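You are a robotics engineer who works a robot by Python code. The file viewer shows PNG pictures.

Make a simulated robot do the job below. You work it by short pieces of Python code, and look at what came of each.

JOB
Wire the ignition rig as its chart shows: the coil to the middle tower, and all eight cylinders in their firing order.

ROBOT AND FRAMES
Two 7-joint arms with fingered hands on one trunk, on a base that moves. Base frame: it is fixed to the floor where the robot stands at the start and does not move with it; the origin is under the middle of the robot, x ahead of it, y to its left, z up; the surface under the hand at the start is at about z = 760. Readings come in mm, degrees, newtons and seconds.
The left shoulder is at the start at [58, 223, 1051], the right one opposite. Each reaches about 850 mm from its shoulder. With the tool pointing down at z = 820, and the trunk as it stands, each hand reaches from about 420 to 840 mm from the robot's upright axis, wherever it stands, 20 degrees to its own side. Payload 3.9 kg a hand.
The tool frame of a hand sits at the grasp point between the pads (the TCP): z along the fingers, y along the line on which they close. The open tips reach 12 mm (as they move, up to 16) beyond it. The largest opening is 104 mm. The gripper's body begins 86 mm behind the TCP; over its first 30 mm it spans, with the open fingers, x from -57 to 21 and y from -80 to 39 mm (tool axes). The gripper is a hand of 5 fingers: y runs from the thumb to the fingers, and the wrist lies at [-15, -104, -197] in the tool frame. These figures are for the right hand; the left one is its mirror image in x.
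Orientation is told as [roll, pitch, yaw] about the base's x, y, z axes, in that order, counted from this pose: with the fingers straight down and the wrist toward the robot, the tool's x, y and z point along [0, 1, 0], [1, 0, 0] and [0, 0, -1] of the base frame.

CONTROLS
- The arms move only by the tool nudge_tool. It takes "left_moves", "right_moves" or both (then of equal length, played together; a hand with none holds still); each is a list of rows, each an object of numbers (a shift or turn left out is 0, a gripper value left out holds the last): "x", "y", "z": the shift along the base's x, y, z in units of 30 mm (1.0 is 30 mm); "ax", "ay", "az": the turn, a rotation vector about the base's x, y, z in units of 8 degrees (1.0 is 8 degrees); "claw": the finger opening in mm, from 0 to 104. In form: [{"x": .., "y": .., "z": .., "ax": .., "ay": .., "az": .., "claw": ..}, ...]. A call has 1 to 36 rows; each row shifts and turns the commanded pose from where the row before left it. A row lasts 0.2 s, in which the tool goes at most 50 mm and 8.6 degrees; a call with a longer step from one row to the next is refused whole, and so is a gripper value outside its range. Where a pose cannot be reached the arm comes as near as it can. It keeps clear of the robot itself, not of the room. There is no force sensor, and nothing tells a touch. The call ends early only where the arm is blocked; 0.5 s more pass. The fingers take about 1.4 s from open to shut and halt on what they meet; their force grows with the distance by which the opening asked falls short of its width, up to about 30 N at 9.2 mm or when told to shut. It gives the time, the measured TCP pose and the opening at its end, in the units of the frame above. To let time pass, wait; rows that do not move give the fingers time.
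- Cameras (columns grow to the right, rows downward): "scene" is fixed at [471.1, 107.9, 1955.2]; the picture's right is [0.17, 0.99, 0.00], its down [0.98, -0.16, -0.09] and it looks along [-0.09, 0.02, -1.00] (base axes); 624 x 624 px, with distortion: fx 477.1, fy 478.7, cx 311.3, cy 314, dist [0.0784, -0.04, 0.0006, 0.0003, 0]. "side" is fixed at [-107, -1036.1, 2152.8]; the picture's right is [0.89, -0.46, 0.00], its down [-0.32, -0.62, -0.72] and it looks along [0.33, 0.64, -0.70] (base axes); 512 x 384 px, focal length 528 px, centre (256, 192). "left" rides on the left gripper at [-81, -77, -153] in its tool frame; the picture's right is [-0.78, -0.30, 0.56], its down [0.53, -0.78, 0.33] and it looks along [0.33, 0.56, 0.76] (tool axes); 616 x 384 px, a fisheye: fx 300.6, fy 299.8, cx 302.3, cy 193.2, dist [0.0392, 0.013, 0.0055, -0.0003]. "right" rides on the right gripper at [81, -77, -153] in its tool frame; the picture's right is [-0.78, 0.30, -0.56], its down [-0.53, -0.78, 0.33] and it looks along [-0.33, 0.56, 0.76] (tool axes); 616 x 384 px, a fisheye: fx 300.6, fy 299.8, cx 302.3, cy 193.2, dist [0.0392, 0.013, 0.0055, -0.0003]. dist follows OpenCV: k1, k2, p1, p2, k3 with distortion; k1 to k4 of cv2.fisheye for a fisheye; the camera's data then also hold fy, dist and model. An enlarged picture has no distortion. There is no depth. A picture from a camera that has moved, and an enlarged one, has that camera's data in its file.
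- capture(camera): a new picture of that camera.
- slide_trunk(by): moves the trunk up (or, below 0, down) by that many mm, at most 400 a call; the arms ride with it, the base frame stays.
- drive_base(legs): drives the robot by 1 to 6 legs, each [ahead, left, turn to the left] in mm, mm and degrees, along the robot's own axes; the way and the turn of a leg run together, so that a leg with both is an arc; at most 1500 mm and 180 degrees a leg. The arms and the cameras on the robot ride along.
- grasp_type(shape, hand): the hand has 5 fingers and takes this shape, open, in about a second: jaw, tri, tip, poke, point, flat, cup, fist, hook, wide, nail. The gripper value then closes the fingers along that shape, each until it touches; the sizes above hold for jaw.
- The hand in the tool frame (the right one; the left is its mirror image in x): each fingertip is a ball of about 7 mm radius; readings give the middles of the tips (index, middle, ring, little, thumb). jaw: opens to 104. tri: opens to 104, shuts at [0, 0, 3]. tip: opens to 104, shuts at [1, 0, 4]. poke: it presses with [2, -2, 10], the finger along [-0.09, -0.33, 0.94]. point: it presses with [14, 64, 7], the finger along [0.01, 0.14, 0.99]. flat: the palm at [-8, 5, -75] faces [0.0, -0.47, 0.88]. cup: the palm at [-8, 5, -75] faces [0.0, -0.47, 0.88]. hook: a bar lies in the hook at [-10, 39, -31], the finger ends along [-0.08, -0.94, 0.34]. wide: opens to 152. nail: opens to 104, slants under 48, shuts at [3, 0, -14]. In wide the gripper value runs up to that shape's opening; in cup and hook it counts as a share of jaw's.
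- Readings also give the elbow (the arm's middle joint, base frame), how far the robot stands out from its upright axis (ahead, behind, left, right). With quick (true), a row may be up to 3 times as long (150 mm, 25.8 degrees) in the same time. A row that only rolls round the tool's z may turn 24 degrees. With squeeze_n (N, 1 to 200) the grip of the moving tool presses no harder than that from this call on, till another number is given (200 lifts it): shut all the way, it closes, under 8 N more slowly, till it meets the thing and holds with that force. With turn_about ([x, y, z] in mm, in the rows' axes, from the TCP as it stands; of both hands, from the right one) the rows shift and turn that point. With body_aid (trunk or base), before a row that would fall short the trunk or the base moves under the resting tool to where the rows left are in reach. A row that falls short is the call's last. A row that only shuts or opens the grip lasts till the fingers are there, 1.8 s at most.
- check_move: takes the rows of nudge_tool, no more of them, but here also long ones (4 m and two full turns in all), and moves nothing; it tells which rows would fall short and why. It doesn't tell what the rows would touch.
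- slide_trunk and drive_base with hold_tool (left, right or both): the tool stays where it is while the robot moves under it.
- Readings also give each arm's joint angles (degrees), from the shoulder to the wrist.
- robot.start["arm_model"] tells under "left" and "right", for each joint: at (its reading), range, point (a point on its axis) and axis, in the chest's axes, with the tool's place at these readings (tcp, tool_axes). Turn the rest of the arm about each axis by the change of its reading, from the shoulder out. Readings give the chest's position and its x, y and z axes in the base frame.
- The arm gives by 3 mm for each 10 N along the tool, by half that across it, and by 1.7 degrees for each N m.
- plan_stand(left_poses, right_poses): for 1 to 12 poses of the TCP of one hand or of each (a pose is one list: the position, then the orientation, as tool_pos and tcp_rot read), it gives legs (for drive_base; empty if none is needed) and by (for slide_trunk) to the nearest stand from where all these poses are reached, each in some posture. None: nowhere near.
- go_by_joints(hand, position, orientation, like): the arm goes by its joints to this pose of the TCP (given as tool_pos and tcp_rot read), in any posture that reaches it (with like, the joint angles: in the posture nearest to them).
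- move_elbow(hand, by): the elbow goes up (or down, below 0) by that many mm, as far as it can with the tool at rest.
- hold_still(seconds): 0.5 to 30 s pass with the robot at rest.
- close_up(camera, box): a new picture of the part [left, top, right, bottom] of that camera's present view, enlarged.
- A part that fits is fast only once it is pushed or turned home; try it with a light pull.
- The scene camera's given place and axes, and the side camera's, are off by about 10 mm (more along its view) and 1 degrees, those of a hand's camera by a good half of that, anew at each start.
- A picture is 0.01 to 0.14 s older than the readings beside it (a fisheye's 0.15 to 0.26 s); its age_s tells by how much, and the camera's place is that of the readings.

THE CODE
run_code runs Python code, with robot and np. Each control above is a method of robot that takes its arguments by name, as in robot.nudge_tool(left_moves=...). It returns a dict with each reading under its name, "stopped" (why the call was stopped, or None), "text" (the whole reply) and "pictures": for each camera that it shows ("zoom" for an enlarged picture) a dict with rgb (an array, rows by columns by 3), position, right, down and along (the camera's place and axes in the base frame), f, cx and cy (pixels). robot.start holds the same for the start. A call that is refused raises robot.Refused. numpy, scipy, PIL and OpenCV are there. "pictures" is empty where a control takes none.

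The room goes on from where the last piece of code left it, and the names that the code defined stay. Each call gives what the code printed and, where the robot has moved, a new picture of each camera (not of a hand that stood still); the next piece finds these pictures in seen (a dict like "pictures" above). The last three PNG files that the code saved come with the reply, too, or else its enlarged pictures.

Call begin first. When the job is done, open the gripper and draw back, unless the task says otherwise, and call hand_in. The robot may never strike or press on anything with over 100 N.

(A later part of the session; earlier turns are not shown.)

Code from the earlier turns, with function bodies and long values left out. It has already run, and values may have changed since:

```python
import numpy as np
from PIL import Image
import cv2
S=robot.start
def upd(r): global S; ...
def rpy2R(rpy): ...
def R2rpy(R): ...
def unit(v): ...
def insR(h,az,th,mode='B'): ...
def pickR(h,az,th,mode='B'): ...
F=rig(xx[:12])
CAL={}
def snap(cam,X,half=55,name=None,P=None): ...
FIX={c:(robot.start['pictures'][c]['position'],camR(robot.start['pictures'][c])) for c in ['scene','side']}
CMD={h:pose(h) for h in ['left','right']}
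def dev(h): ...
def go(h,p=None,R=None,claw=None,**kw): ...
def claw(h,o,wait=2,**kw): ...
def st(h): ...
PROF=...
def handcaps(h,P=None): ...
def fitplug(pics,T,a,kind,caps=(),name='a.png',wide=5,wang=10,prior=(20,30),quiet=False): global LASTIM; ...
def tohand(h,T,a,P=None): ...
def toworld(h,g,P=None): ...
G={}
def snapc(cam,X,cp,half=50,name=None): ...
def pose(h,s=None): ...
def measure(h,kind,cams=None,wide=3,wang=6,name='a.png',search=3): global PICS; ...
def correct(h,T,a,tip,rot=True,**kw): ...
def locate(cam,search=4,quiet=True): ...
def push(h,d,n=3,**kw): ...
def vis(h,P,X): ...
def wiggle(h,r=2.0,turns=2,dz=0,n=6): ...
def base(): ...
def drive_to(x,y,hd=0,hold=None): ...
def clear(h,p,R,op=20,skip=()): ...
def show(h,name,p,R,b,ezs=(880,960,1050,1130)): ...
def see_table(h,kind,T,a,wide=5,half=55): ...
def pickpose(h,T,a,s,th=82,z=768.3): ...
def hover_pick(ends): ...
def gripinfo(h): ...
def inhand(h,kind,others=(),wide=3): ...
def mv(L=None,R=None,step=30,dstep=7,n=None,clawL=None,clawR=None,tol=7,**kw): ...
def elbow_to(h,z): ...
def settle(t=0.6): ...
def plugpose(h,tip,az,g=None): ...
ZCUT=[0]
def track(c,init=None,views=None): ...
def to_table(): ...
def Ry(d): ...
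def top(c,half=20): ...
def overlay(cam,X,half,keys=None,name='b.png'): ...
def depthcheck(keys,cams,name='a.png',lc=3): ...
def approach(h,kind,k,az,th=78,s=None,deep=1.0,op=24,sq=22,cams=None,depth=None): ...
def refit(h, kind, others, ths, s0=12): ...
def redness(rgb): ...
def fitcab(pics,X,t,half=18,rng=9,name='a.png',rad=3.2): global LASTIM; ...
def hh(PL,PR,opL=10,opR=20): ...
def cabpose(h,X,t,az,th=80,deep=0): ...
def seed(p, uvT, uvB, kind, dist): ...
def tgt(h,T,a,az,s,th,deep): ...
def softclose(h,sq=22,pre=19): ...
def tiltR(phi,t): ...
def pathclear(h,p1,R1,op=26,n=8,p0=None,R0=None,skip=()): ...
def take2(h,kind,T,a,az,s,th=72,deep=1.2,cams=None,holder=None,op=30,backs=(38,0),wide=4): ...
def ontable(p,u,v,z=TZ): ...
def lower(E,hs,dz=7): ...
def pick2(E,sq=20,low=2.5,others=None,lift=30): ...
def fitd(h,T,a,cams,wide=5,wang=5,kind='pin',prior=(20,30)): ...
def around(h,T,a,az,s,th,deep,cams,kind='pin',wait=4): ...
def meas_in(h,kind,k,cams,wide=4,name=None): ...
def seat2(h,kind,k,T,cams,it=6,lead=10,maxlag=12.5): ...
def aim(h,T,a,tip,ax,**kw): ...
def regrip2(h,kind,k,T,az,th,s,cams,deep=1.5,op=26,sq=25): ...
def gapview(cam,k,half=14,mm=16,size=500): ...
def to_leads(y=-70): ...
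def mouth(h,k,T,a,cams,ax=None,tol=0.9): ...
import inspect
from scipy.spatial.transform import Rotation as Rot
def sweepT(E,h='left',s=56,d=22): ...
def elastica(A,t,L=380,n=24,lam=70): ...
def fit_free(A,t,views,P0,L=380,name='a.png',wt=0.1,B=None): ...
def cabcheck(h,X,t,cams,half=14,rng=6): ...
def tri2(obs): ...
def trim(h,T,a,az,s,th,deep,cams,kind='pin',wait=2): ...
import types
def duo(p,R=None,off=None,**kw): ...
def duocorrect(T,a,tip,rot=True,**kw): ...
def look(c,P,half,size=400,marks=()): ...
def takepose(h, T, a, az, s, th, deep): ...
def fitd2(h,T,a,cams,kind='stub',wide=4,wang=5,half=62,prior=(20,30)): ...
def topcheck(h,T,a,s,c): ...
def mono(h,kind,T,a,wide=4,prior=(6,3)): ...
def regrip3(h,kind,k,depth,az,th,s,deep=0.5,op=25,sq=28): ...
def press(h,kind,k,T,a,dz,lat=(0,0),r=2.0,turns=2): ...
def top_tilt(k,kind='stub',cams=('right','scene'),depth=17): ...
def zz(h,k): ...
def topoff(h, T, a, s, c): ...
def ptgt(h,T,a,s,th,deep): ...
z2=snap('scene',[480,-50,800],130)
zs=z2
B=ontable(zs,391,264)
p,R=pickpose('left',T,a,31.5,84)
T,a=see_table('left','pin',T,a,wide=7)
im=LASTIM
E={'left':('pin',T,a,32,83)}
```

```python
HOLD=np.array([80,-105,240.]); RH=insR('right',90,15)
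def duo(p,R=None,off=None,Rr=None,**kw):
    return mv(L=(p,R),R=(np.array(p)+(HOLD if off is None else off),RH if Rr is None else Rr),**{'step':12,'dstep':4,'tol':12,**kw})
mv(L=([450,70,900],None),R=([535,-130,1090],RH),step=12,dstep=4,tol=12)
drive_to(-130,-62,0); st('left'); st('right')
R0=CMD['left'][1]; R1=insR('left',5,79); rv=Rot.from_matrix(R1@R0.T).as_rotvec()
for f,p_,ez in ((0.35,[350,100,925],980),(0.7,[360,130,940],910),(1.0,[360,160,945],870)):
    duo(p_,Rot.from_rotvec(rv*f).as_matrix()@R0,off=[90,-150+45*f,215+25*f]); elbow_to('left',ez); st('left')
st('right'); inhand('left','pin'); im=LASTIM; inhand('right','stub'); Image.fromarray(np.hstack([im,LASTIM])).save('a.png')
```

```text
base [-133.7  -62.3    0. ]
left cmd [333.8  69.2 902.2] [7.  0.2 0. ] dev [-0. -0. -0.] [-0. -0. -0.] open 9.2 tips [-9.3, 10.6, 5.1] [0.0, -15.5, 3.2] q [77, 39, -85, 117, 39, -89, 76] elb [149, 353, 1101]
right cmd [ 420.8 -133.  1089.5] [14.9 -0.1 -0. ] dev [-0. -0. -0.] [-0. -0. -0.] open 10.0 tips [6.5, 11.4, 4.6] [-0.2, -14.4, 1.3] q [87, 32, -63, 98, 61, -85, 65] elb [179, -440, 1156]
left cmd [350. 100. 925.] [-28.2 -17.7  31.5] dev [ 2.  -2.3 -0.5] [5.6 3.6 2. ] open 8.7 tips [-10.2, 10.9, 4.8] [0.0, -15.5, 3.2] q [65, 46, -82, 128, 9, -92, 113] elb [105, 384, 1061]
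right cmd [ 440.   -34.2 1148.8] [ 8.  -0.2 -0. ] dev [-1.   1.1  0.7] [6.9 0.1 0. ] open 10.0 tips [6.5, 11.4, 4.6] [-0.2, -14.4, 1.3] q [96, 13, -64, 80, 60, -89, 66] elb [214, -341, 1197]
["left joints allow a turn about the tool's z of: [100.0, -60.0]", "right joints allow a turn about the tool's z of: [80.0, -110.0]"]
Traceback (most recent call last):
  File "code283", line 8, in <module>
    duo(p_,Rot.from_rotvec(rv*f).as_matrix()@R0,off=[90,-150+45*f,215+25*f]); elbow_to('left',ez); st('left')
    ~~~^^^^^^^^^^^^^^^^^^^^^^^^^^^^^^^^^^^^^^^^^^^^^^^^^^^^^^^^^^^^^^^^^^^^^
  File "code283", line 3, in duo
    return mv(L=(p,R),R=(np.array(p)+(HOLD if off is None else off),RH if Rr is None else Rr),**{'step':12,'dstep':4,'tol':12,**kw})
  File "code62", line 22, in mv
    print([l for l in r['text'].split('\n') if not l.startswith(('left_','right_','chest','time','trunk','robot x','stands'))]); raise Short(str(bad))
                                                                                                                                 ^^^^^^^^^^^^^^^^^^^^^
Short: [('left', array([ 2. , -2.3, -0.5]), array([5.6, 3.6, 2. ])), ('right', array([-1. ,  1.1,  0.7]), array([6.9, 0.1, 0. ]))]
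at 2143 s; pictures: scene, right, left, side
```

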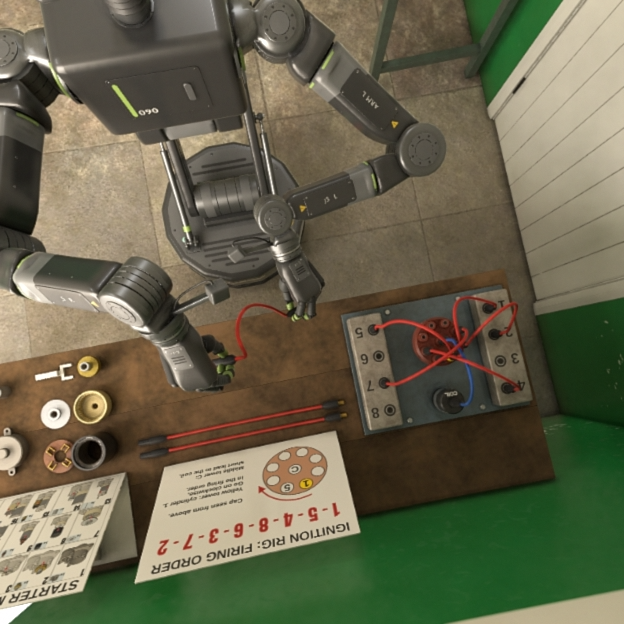

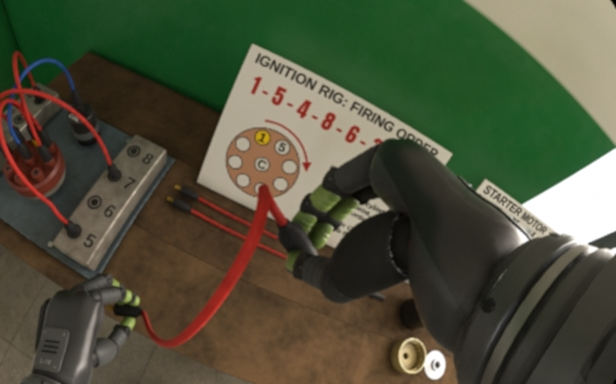

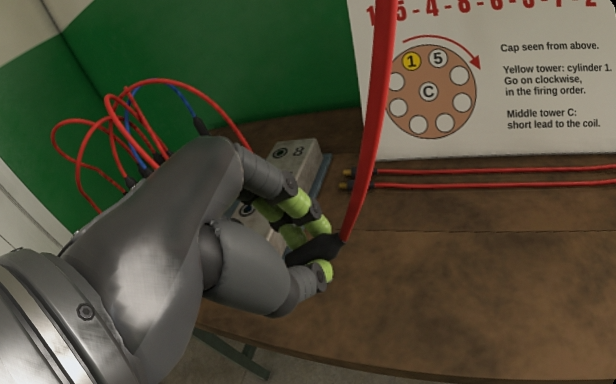

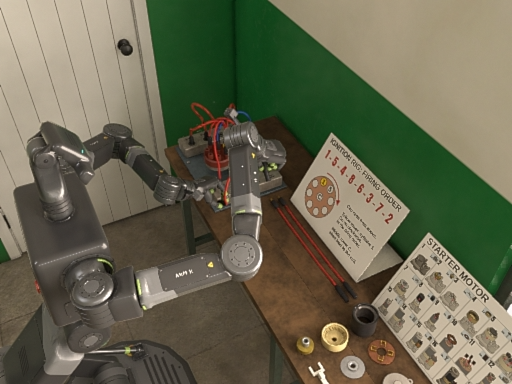

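```python
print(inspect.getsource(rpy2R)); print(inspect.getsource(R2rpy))
import dis
used=set()
def gl(code):
    for ins in dis.get_instructions(code):
        if ins.opname=='LOAD_GLOBAL': used.add(ins.argval)
    for c in code.co_consts:
        if isinstance(c,types.CodeType): gl(c)
for n,f in list(globals().items()):
    if isinstance(f,types.FunctionType) and f.__globals__ is globals(): gl(f.__code__)
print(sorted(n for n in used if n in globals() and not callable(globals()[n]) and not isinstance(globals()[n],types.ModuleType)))
R0=np.array([[0,1,0],[1,0,0],[0,0,-1.]]); st('left'); st('right')
```

```text
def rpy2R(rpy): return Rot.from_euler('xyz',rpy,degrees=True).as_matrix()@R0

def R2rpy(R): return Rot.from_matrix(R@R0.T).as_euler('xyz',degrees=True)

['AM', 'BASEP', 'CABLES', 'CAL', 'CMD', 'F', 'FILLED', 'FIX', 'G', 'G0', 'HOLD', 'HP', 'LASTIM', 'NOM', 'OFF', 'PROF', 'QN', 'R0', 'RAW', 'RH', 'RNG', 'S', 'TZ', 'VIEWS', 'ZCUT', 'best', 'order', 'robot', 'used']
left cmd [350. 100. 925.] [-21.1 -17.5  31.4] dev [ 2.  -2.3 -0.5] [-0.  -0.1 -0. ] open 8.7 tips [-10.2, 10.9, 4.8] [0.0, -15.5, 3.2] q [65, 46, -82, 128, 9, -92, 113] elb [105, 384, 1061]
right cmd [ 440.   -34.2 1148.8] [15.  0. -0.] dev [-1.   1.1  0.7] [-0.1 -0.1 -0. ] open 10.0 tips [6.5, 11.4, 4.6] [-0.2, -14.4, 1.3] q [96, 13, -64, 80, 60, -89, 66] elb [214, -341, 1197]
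at 2143 s; pictures: none, as the robot has not moved
```

```python
for n,f in list(globals().items()):
    if isinstance(f,types.FunctionType) and f.__globals__ is globals():
        used=set(); gl(f.__code__)
        if used&{'G0','best','order','RH'}: print(n,used&{'G0','best','order','RH'})
Ra=CMD['left'][1]; Rb=insR('left',5,79); rv=Rot.from_matrix(Rb@Ra.T).as_rotvec(); elbow_to('left',970)
for f,p_,ez in ((0.5,[360,130,940],910),(1.0,[360,160,945],870)):
    duo(p_,Rot.from_rotvec(rv*f).as_matrix()@Ra,off=[90,-135+30*f,225+15*f]); elbow_to('left',ez); st('left')
st('right'); inhand('left','pin'); im=LASTIM; inhand('right','stub'); Image.fromarray(np.hstack([im,LASTIM])).save('a.png')
```

```text
observe {'best'}
rig {'order'}
ba2 {'G0'}
duo {'RH'}
left elbow [64.1, 360.4, 978.0] [ 42.  40. -57. 128.   1. -94.  94.]
left elbow [8.3, 323.4, 913.9] [ 25.  32. -48. 126. -32. -93. 121.]
left cmd [360. 130. 940.] [-53.2 -16.9  66.1] dev [-1.7 -2.  -1. ] [ 0.1 -0.1 -0.1] open 10.1 tips [-8.8, 10.9, 4.9] [-0.4, -15.4, 2.8] q [25, 32, -48, 126, -32, -93, 121] elb [8, 323, 914]
left cmd [360. 160. 945.] [-79.   0.  95.] dev [ 0.5 -2.1 -2.2] [-0.1 -0.  -0.1] open 10.2 tips [-8.8, 10.9, 4.9] [0.3, -15.7, 3.2] q [16, 17, -41, 116, -59, -94, 151] elb [-21, 245, 866]
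right cmd [ 450.   55. 1185.] [15.  0. -0.] dev [-1.6 -1.8  0.5] [-0.1 -0.1 -0. ] open 10.0 tips [9.2, 11.7, 2.9] [1.5, -14.6, 1.8] q [105, -2, -68, 60, 63, -85, 65] elb [207, -253, 1249]
  in hand left [31.7 -0.6  9.6] [0.979, 0.073, 0.193] s=32.2 out=-0.2 side=-2.0 theta=79
  in hand right [-32.   -1.6  29.1] [-0.81, 0.019, 0.585] s=40.8 out=1.9 side=-1.4 theta=54
at 2150 s; pictures: scene, right, left, side, a.png
```

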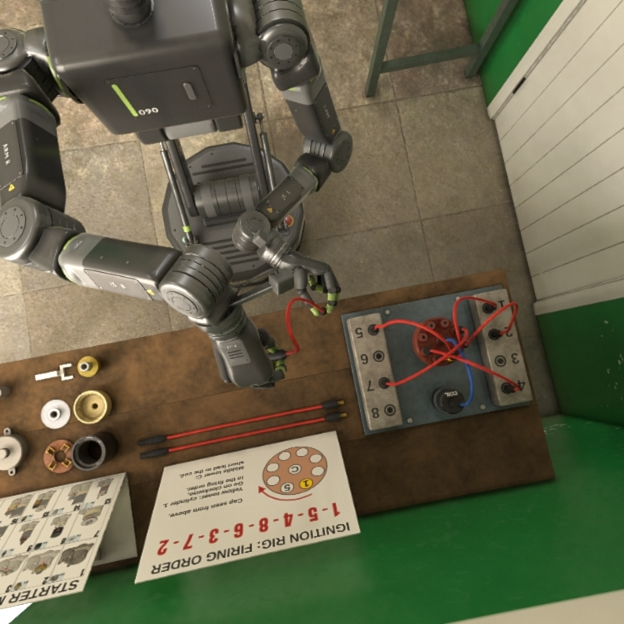

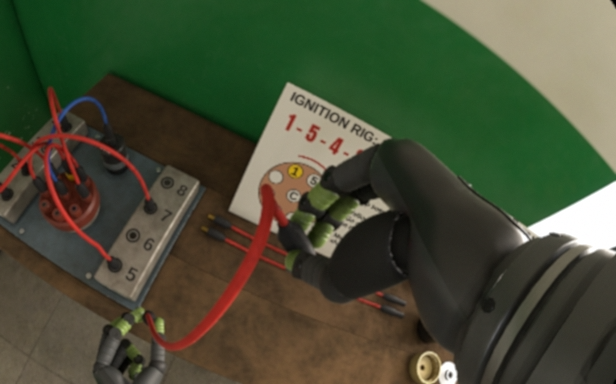

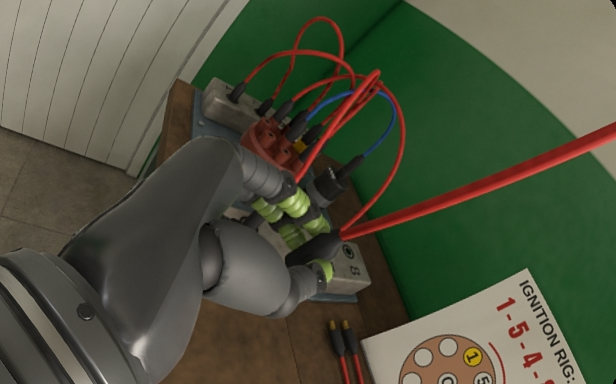

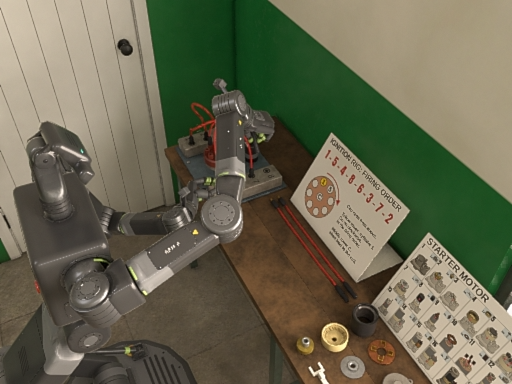

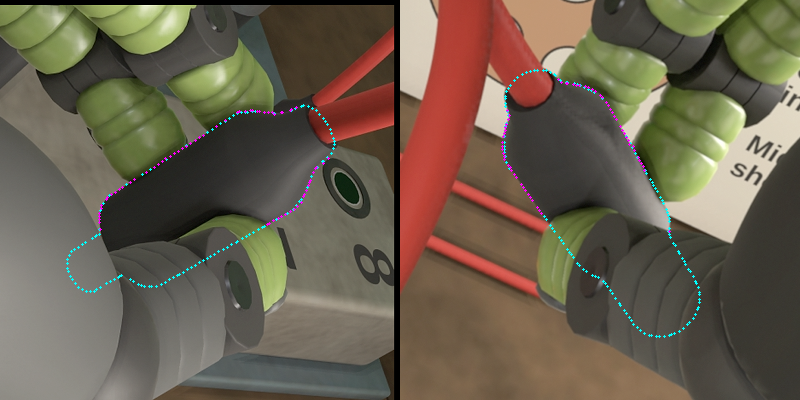

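```python
RH=insR('right',90,48); HOLD=np.array([90,-125,240.])
duo([355,160,945],None); inhand('right','stub')
print(pathclear('left',CMD['left'][0]+[0,200,0],CMD['left'][1],12,n=20),pathclear('right',CMD['right'][0]+[0,200,0],CMD['right'][1],12,n=20))
drive_to(-130,120,0); st('left'); st('right'); inhand('right','stub'); im=LASTIM
pp,RR=plugpose('left',F['t8']+[0,0,8],8); print(pp,R2rpy(RR),clear('left',pp,RR,12,skip=('t8',)),clear('left',pp-[0,0,23],RR,12,skip=('t8',)))
W1=pp+[-75,-8,15]; print(pathclear('left',W1,RR,12),pathclear('left',pp,RR,12,p0=W1,R0=RR,skip=('t8',)))
show('left','t8',pp,RR,tuple(base()),(860,900)); show('right','hold',pp+HOLD,RH,tuple(base()),(1100,1200))
Image.fromarray(im).save('a.png')
```

```text
in hand right [-32.3  -1.4  28.9] [-0.812, 0.027, 0.583] s=41.0 out=1.7 side=-1.5 theta=54
('cab5', 46.9) ('cab5', 170.9)
base [-135.2  117.6    0.4]
left cmd [355.1 344.7 945.2] [-79.    0.1  95.4] dev [-0. -0. -0.] [-0. -0. -0.] open 9.6 tips [-8.8, 10.9, 4.9] [0.3, -15.7, 3.2] q [15, 17, -41, 116, -59, -94, 150] elb [-27, 427, 866]
right cmd [ 445.6  221.4 1184. ] [48.1  0.1  0.3] dev [-0. -0. -0.] [-0. -0. -0.] open 2.4 tips [15.8, 9.9, 5.5] [-4.3, -5.1, 0.4] q [87, 15, -57, 84, 62, -66, 81] elb [213, -166, 1156]
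  in hand right [-30.8   3.   32.2] [-0.745, 0.095, 0.661] s=42.2 out=1.0 side=-0.0 theta=49
[455.6 377.2 911.2] [-78.9   4.2  98. ] [('C', 12.3), ('t4', 15.4), ('cabb', 16.8), ('cab4', 21.4)] [('t6', 1.4), ('C', 10.8), ('t4', 15.3), ('t3', 15.7)]
('cab1', 56.9) ('C', 12.3)
left t8 [17, -4, -14, 94, -67, -65, 149] e0 m19 el[-8, 318, 862] | [30, 19, -43, 94, -46, -89, 165] e0 m7 el[44, 440, 900]
right hold [78, -19, -5, 48, 22, -71, 40] e0 m4 el[196, 7, 1116] | [96, 3, -74, 48, 82, -47, 62] e0 m26 el[219, -98, 1200]
at 2156 s; pictures: scene, right, left, side, a.png
```

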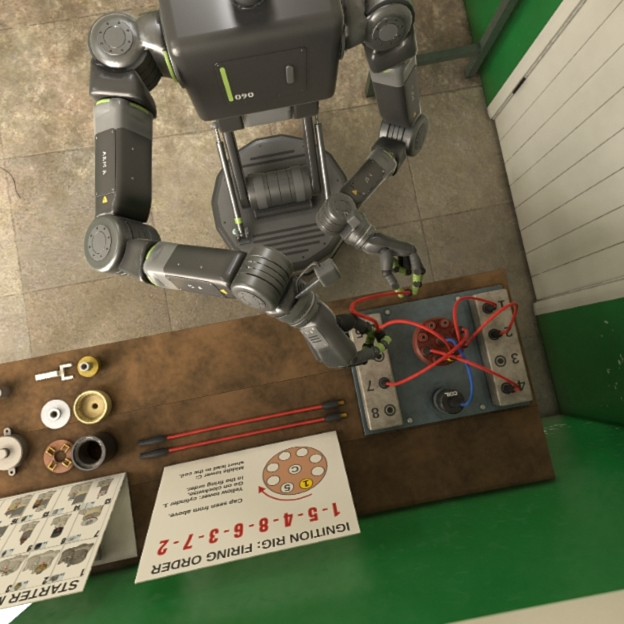

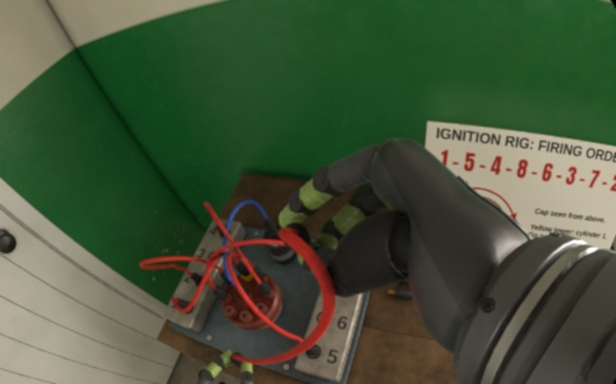

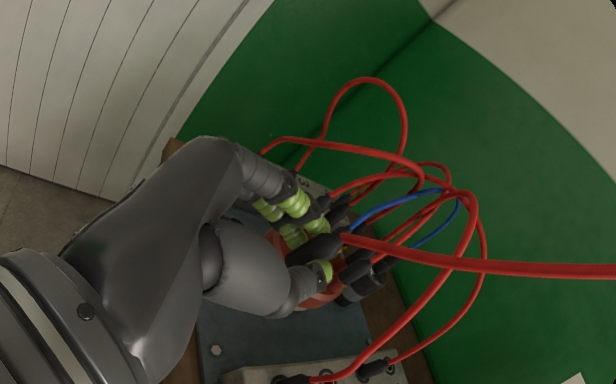

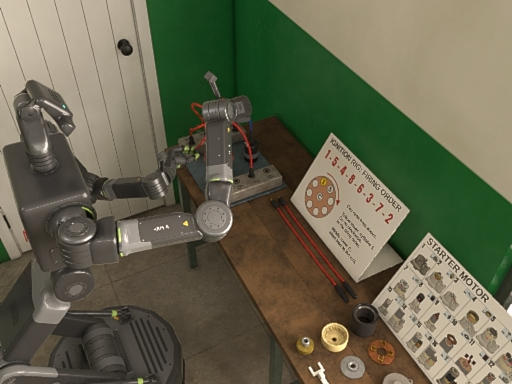

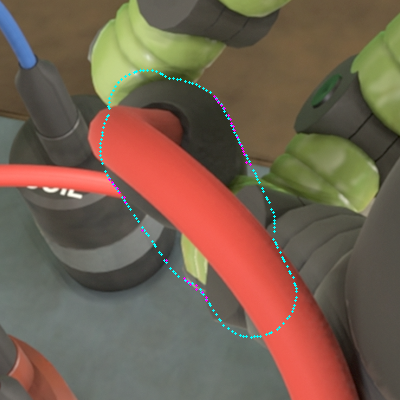

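```python
go('right',[445,120,1060],insR('right',90,30),step=35,dstep=6,tol=14); print(S['right_opening'],S['right_fingertips'][0],S['right_fingertips'][4])
go('right',[450,80,850],insR('right',90,10),step=35,dstep=6,tol=14); st('right')
z=snap('right',pose('right')[0],70); z2=snap('side',pose('right')[0],50)
Image.fromarray(np.hstack([cv2.resize(np.asarray(z['rgb']),(500,500)),cv2.resize(np.asarray(z2['rgb']),(667,500))])).save('b.png')
```

```text
2.4 [15.8, 9.9, 5.5] [-4.3, -5.1, 0.4]
right cmd [450.  80. 850.] [10.  0. -0.] dev [ 1.  -0.9  3.3] [-0.2 -0.   0.2] open 0.1 tips [12.8, 12.4, 6.2] [-0.6, -9.2, 2.8] q [69, 25, -78, 86, 39, -65, 70] elb [175, -220, 1054]
at 2161 s; pictures: scene, right, side, b.png
```

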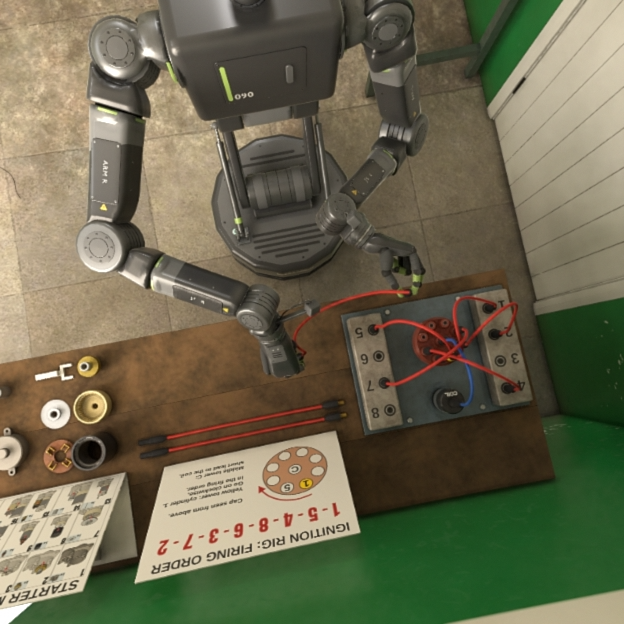

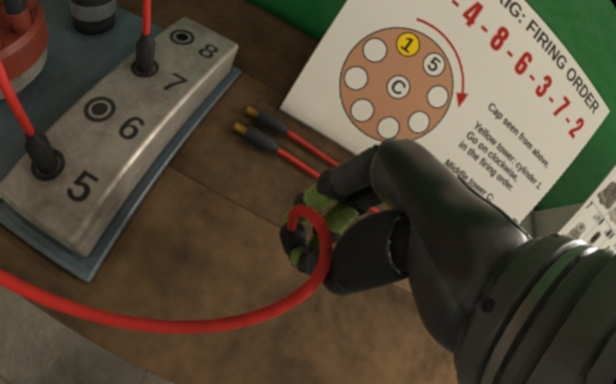

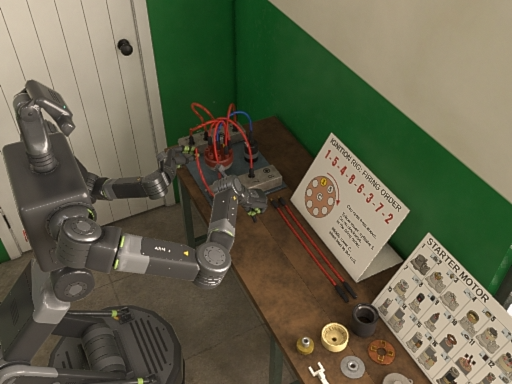

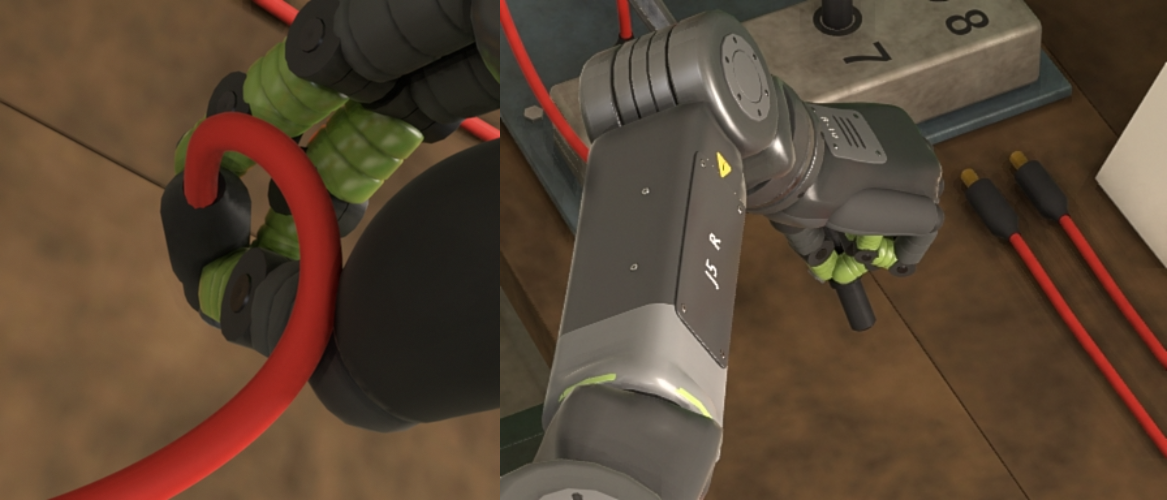

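```python
Rr=pickR('right',-90,72); print(hh(CMD['left'],(np.array([450,85,797.]),Rr)),clear('right',[450,85,797],Rr,30))
go('right',[450,85,799],Rr,step=10,dstep=4,tol=14); st('right')
claw('right',45,wait=2); settle(0.5)
go('right',[455,50,900],pickR('right',-90,84),step=12,dstep=4,tol=14); settle(1)
z2=snap('scene',[440,150,800],110); Image.fromarray(np.asarray(z2['rgb'])).save('b.png'); inhand('left','pin')
```

```text
(66.8, [0.0, -42.0, -48.0], [81.0, -80.0, -160.0]) [('table', 22.6), ('cab5', 61.1), ('w5', 67.8), ('headR', 78.3)]
right cmd [450.  85. 799.] [-18.   0.   0.] dev [-2.7  1.1  0.8] [-0.1 -0.1  0.1] open 0.1 tips [8.6, 14.4, 5.6] [-3.3, -9.1, 1.7] q [71, 8, -91, 71, 30, -80, 66] elb [199, -128, 1058]
right opening 45.5 [8.6, 29.8, 4.0] [-0.3, -31.2, 3.2]
  in hand left [31.5  0.1  9.3] [0.977, 0.095, 0.189] s=32.0 out=-0.3 side=-1.9 theta=79
at 2169 s; pictures: scene, right, side, b.png
```

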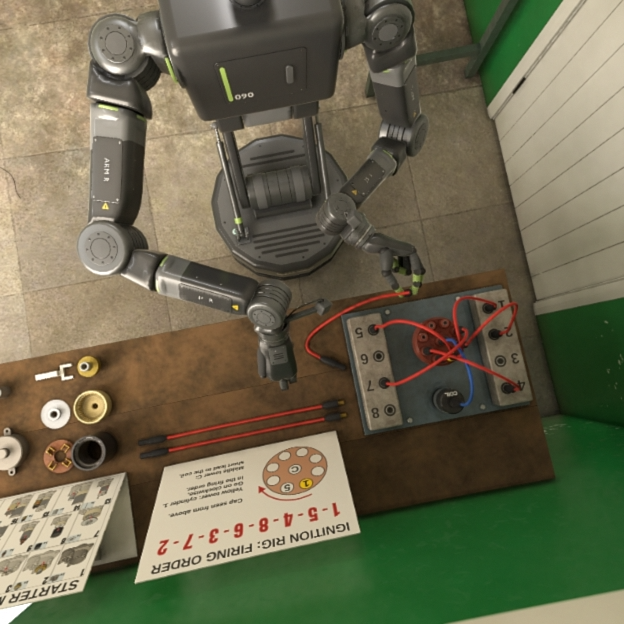

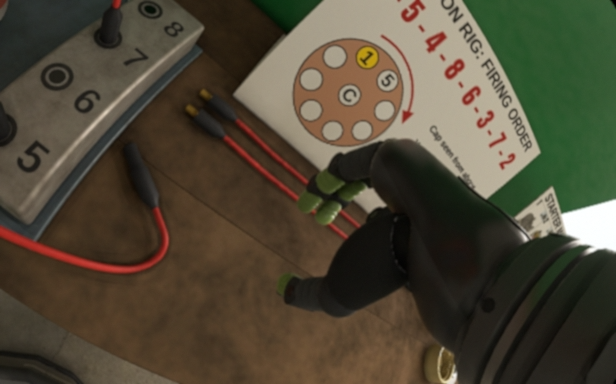

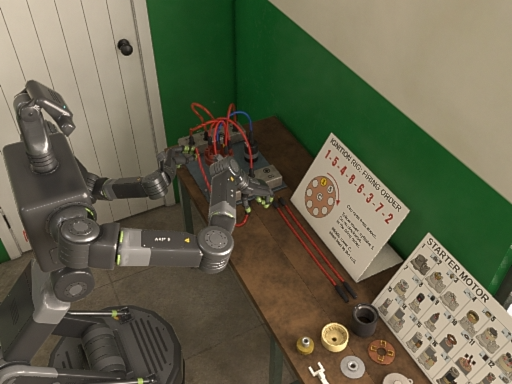

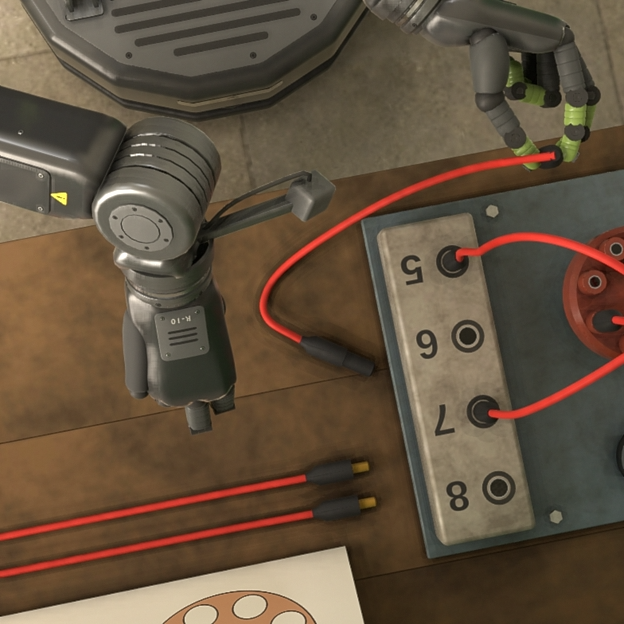

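```python
for p_,az,th in (([520,130,900],90,70),([540,130,900],100,70),([560,140,890],100,75),([500,110,900],80,70)):
    R=insR('right',az,th); print(p_,az,th,vis('right',(np.array(p_,float),R),F['t8']+[0,0,20]),clear('right',p_,R,26)[0])
go('right',[520,120,900],insR('right',90,70),step=15,claw=26,tol=12); elbow_to('right',950); st('right')
pp,RR=plugpose('left',F['t8']+[0,0,8],8)
go('left',pp+[-75,-8,15],RR,step=8,dstep=3,tol=12); go('left',pp+[-28,-4,6],RR,step=6,tol=12); settle(0.5); st('left')
CL=['left','right','scene','side']
c=locate('left',3,quiet=False); c=locate('right',3,quiet=False)
T,a=measure('left','pin',CL,wide=4,wang=6); print(T-F['t8'],gripinfo('left'))
```

```text
[520, 130, 900] 90 70 (array([133. , 288.5]), 95, 396) ('table', 109.9)
[540, 130, 900] 100 70 (array([139.1, 271.2]), 113, 408) ('table', 109.9)
[560, 140, 890] 100 75 (array([140.5, 291.2]), 93, 403) ('table', 94.3)
[500, 110, 900] 80 70 (array([120.9, 305.4]), 79, 404) ('table', 109.9)
right elbow [125.2, -175.3, 955.1] [ 46.  15. -36.  60.  90. -34.  18.]
right cmd [520. 120. 900.] [70.  0.  0.] dev [-1.7  0.3 -0.9] [-0.1 -0.2 -0.2] open 26.2 tips [9.1, 20.2, 3.8] [-0.9, -20.9, 2.8] q [46, 15, -36, 60, 90, -34, 18] elb [125, -175, 955]
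left cmd [427.6 373.2 917. ] [-79.1   5.5  98. ] dev [-0.6  0.   3.5] [ 0.2 -0.2 -0.2] open 9.7 tips [-8.8, 10.9, 4.9] [0.3, -15.7, 3.2] q [22, 15, -35, 102, -52, -86, 159] elb [10, 418, 875]
left no rings
right rings ['w6', 'w8'] shift [0.52, 0.58, 0.75, 0.07, -0.04, 0.07] max e 0.03
tip [429.5 370.3 885.6] axis [-0.09, -0.049, -0.995] n [(47, 77), (92, 129), (61, 118), (59, 102)] med 0.11 inl 0.81
  in hand [34.   0.   8.6] [0.994, 0.055, 0.091] hand-cmd [-0.6  0.   3.5]
[-29.7  -4.3  15.2] s=34.3 out=1.9 side=-0.9 theta=85
at 2180 s; pictures: scene, right, left, side, a.png
```

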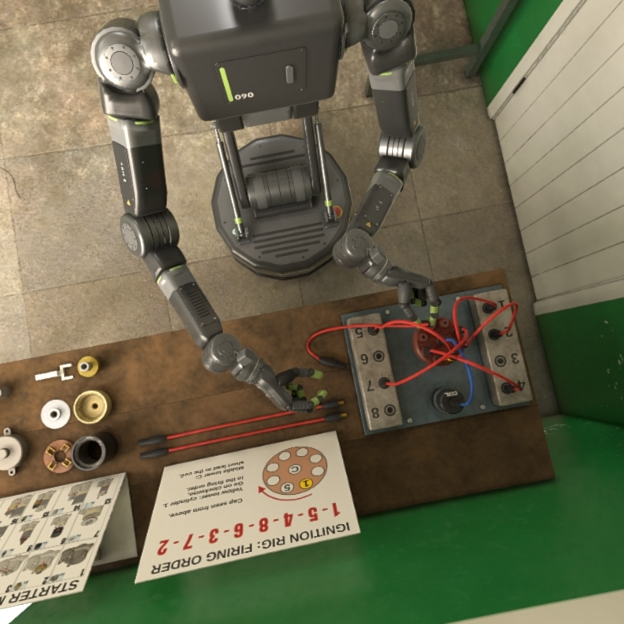

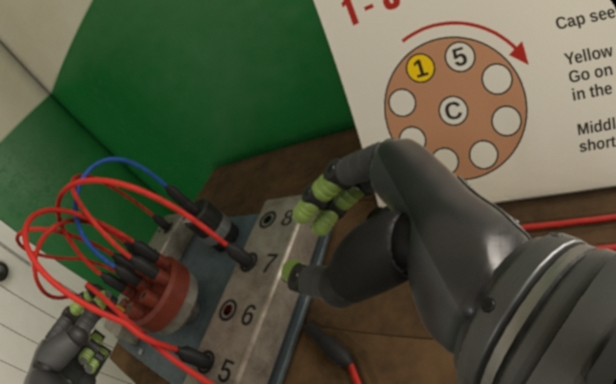

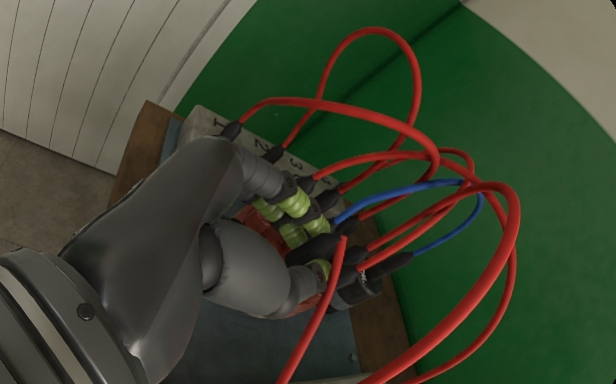

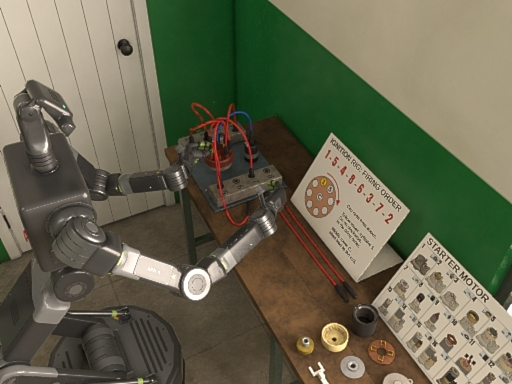

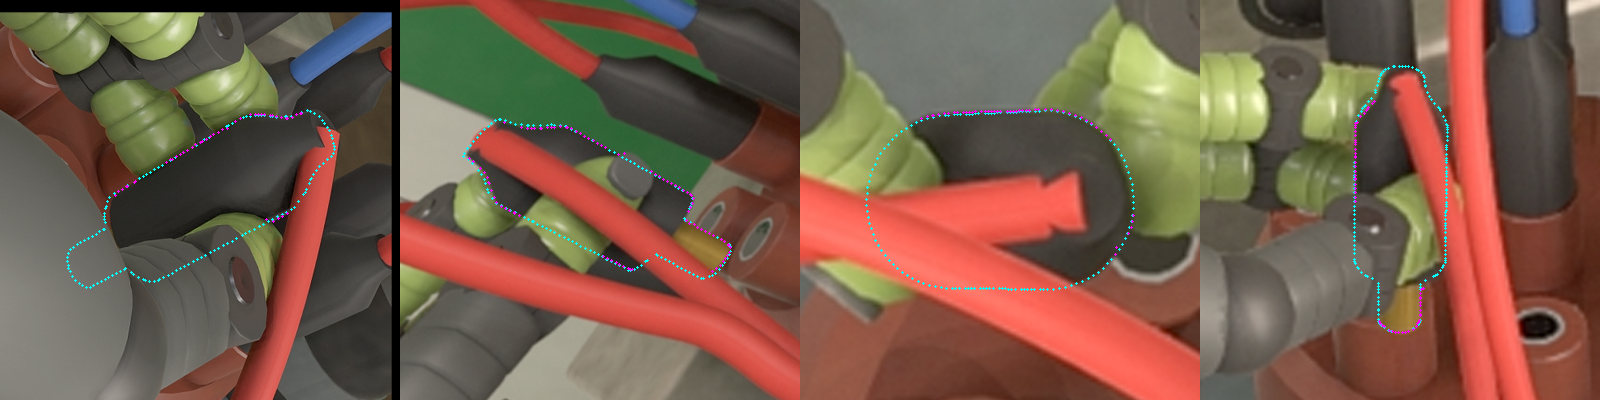

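```python
def meas2(h,kind,cams,wide=3,wang=4,T=None,a=None):
    P=pose(h)
    if T is None: T,a=toworld(h,G[h],P)
    cps={c:(locate(c,3) if c in CAL else FIX[c]) for c in cams}; c=T-a*(PROF[kind]['L']+12)
    pics=[snapc(k,c,cps[k],43 if k=='side' else 52) for k in cams]
    T,a=fitplug(pics,T,a,kind,caps=handcaps(h,P),name=None,wide=wide,wang=wang); G[h]=tohand(h,T,a,P); return T,a
C3=['right','scene','side']
T,a=meas2('left','pin',C3); print(T-F['t8']); ims=[]
correct('left',T,a,F['t8']+[-2,0,10]); settle(0.5)
T,a=meas2('left','pin',C3); print(T-F['t8'],gripinfo('left')); ims.append(LASTIM)
correct('left',T,a,F['t8']+[0,0,4.5],rot=np.hypot(*a[:2])>0.03); settle(0.5)
T,a=meas2('left','pin',C3); print(T-F['t8'],gripinfo('left')); ims.append(LASTIM); st('left')
Image.fromarray(np.vstack(ims)).save('a.png')
```

```text
tip [429.2 371.3 884.7] axis [-0.1, -0.035, -0.994] n [(91, 128), (63, 116), (57, 100)] med 0.1 inl 0.82
[-30.   -3.4  14.3]
tip [457.  374.9 877.9] axis [-0.017, -0.001, -1.0] n [(79, 131), (57, 114), (17, 97)] med 0.08 inl 0.88
[-2.2  0.2  7.5] s=34.7 out=2.5 side=-0.5 theta=86
tip [459.6 372.7 877.2] axis [-0.017, -0.004, -1.0] n [(76, 119), (88, 127), (28, 92)] med 0.13 inl 0.76
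[ 0.4 -1.9  6.8] s=32.9 out=0.6 side=-2.2 theta=86
left cmd [454.7 375.3 909.5] [-85.1   4.3  97.5] dev [0.9 0.3 0.9] [ 0.1  0.1 -0.3] open 9.7 tips [-8.8, 10.9, 4.9] [0.3, -15.7, 3.2] q [24, 15, -36, 92, -57, -82, 168] elb [24, 417, 881]
at 2187 s; pictures: scene, left, side, a.png
```

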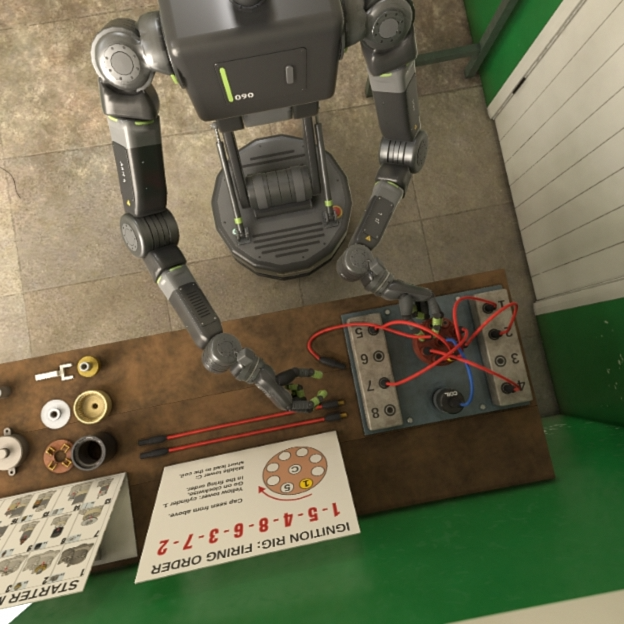

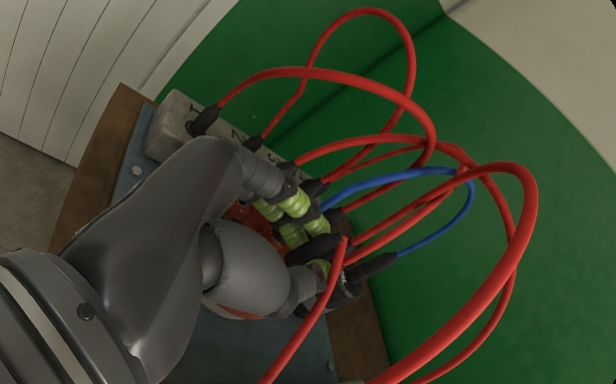

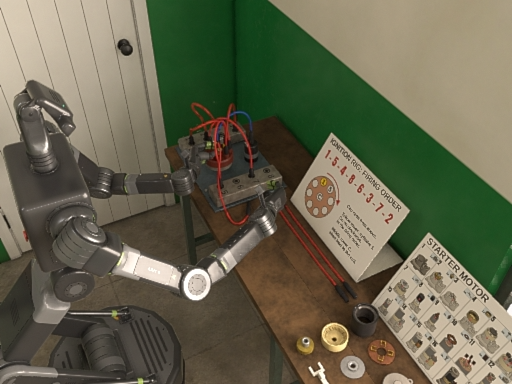

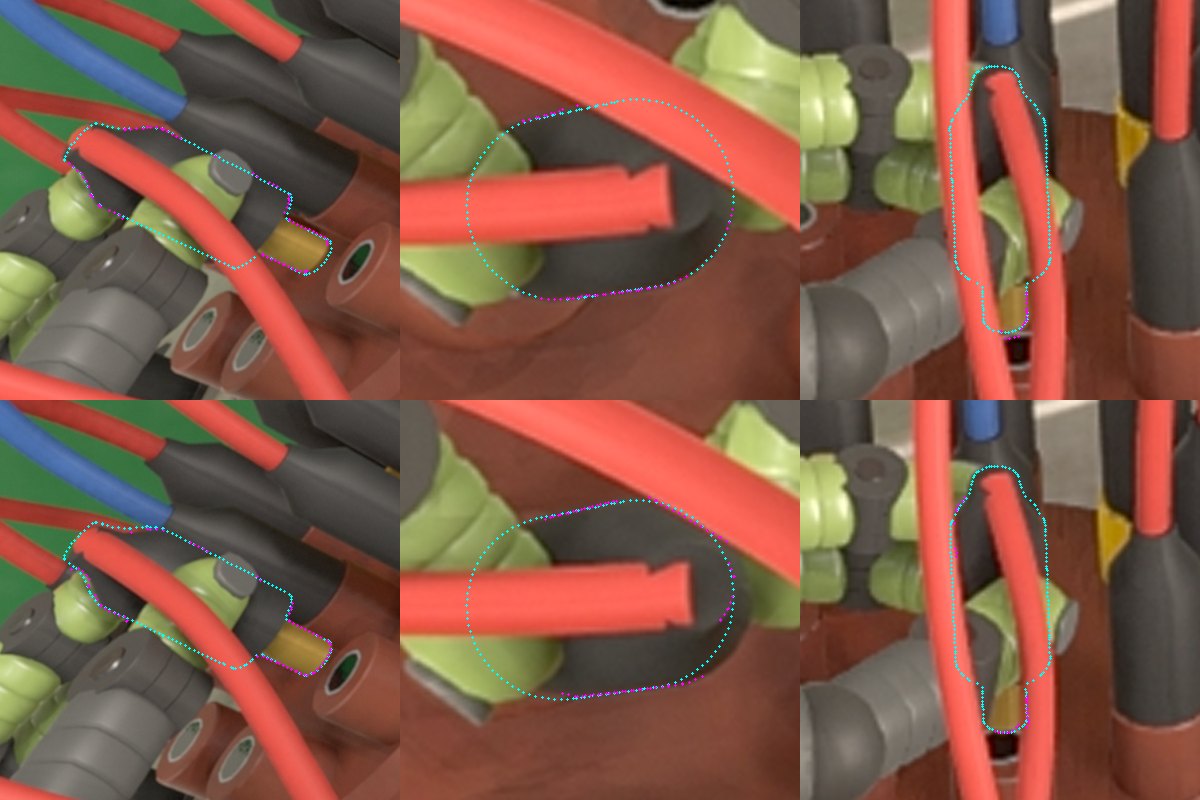

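```python
r=upd(robot.move_elbow(hand='left',by=-25)); settle(0.5); st('left')
T,a=meas2('left','pin',C3,T=F['t8']+[0.4,-0.1,6.0],a=a,wide=2,wang=2); print(T-F['t8']); ims=[LASTIM]; e=T-F['t8']
if np.hypot(*e[:2])<1.6:
    push('left',[-e[0]*0.7,-e[1]*0.7,-2],n=2); push('left',[0,0,-(e[2]-2+3)],n=4); wiggle('left',1.2,2,dz=3); settle(0.5)
    T,a=meas2('left','pin',C3,wide=3,wang=4); print('>>>',T-F['t8'],'lag',dev('left')[0],gripinfo('left')); ims.append(LASTIM)
Image.fromarray(np.vstack(ims)).save('a.png')
```

```text
left cmd [454.7 375.3 909.5] [-85.1   4.3  97.5] dev [0.9 0.  0.9] [ 0.1  0.1 -0.3] open 9.7 tips [-8.8, 10.9, 4.9] [0.3, -15.7, 3.2] q [17, 2, -20, 92, -69, -68, 161] elb [-8, 349, 860]
tip [459.8 374.5 876.7] axis [-0.012, 0.043, -0.999] n [(82, 115), (89, 126), (27, 76)] med 0.17 inl 0.71
[ 0.6 -0.1  6.3]
tip [459.6 375.6 865. ] axis [-0.025, 0.059, -0.998] n [(69, 120), (79, 102), (31, 73)] med 0.15 inl 0.75
>>> [ 0.4  0.9 -5.5] lag [ 0.2 -1.1  1.9] s=33.9 out=2.2 side=-0.4 theta=86
at 2193 s; pictures: scene, left, side, a.png
```

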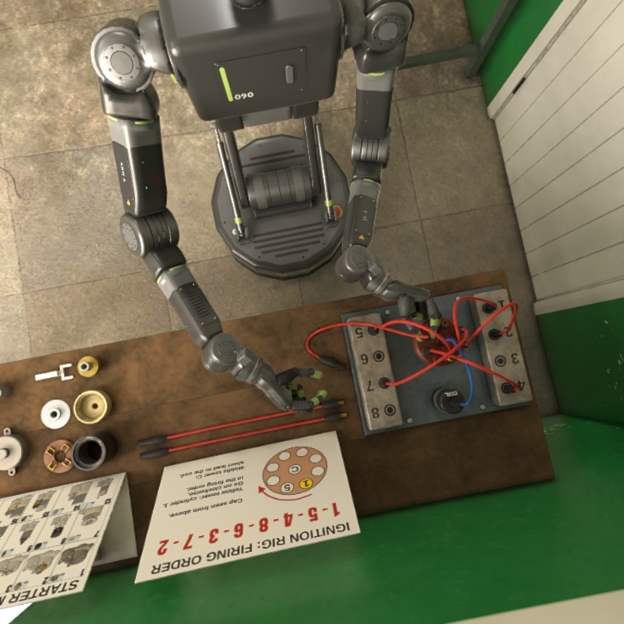

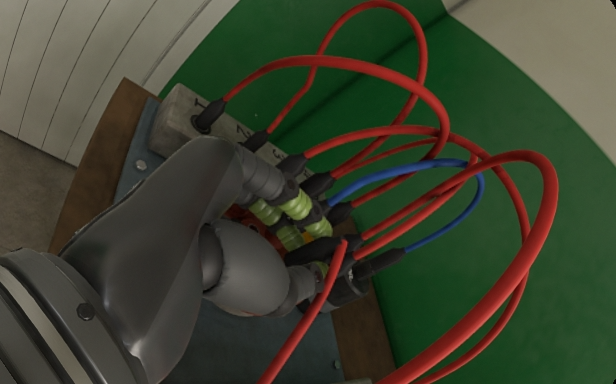

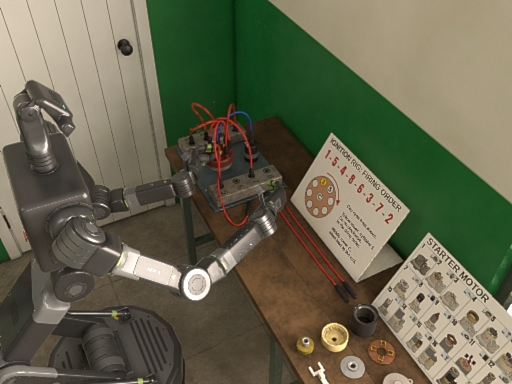

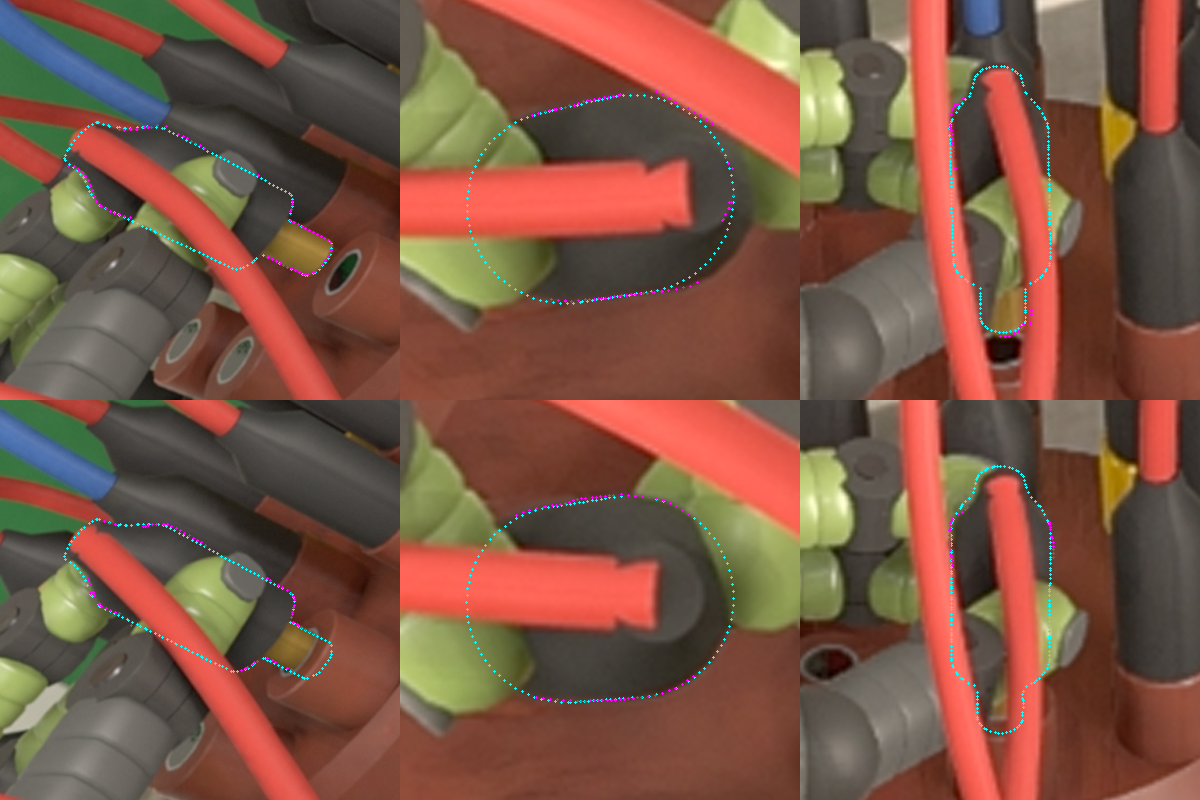

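```python
ZCUT[0]=F['t8'][2]+0.5
def press2(h,kind,k,dz,lat,cams,r=1.8,turns=2,depth=None):
    push(h,[lat[0],lat[1],-dz*0.5],n=3); wiggle(h,r,turns,dz=dz*0.5,n=8); settle(0.5)
    T,a=toworld(h,G[h]); L=PROF[kind]['L']; T=np.r_[F[k][:2],max(T[2],F[k][2]-L-0.6)]
    T,a=meas2(h,kind,cams,T=T,a=np.array([0,0,-1.]),wide=4,wang=3)
    print('>>> depth %.1f'%(F[k]-T)[2],(T-F[k])[:2],zz(h,k),gripinfo(h),'open',S[h+'_opening']); return T,a
claw('left',0,squeeze_n=27,wait=1); ims=[]
T,a=press2('left','pin','t8',6,a[:2]*25,C3,r=1.4); ims.append(LASTIM)
T,a=press2('left','pin','t8',min(9,12-dev('left')[0][2]),a[:2]*20,C3); ims.append(LASTIM)
Image.fromarray(np.vstack(ims)).save('a.png')
```

```text
left opening 3.4 [-13.1, 7.4, 4.5] [0.4, -15.2, 4.1]
tip [459.6 376.1 860.5] axis [-0.015, 0.049, -0.999] n [(35, 78), (73, 100), (26, 63)] med 0.1 inl 0.81
>>> depth 9.9 [0.4 1.5] hand z 25.5 lag [0.4, 1.5, 4.7] s=35.0 out=1.9 side=-3.6 theta=86 open 3.2
tip [459.4 374.2 859.3] axis [-0.01, -0.02, -1.0] n [(30, 91), (70, 105), (23, 79)] med 0.11 inl 0.8
>>> depth 11.1 [ 0.2 -0.5] hand z 21.8 lag [-1.2, 1.1, 8.3] s=32.7 out=3.3 side=-4.0 theta=87 open 3.0
at 2204 s; pictures: scene, left, side, a.png
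```

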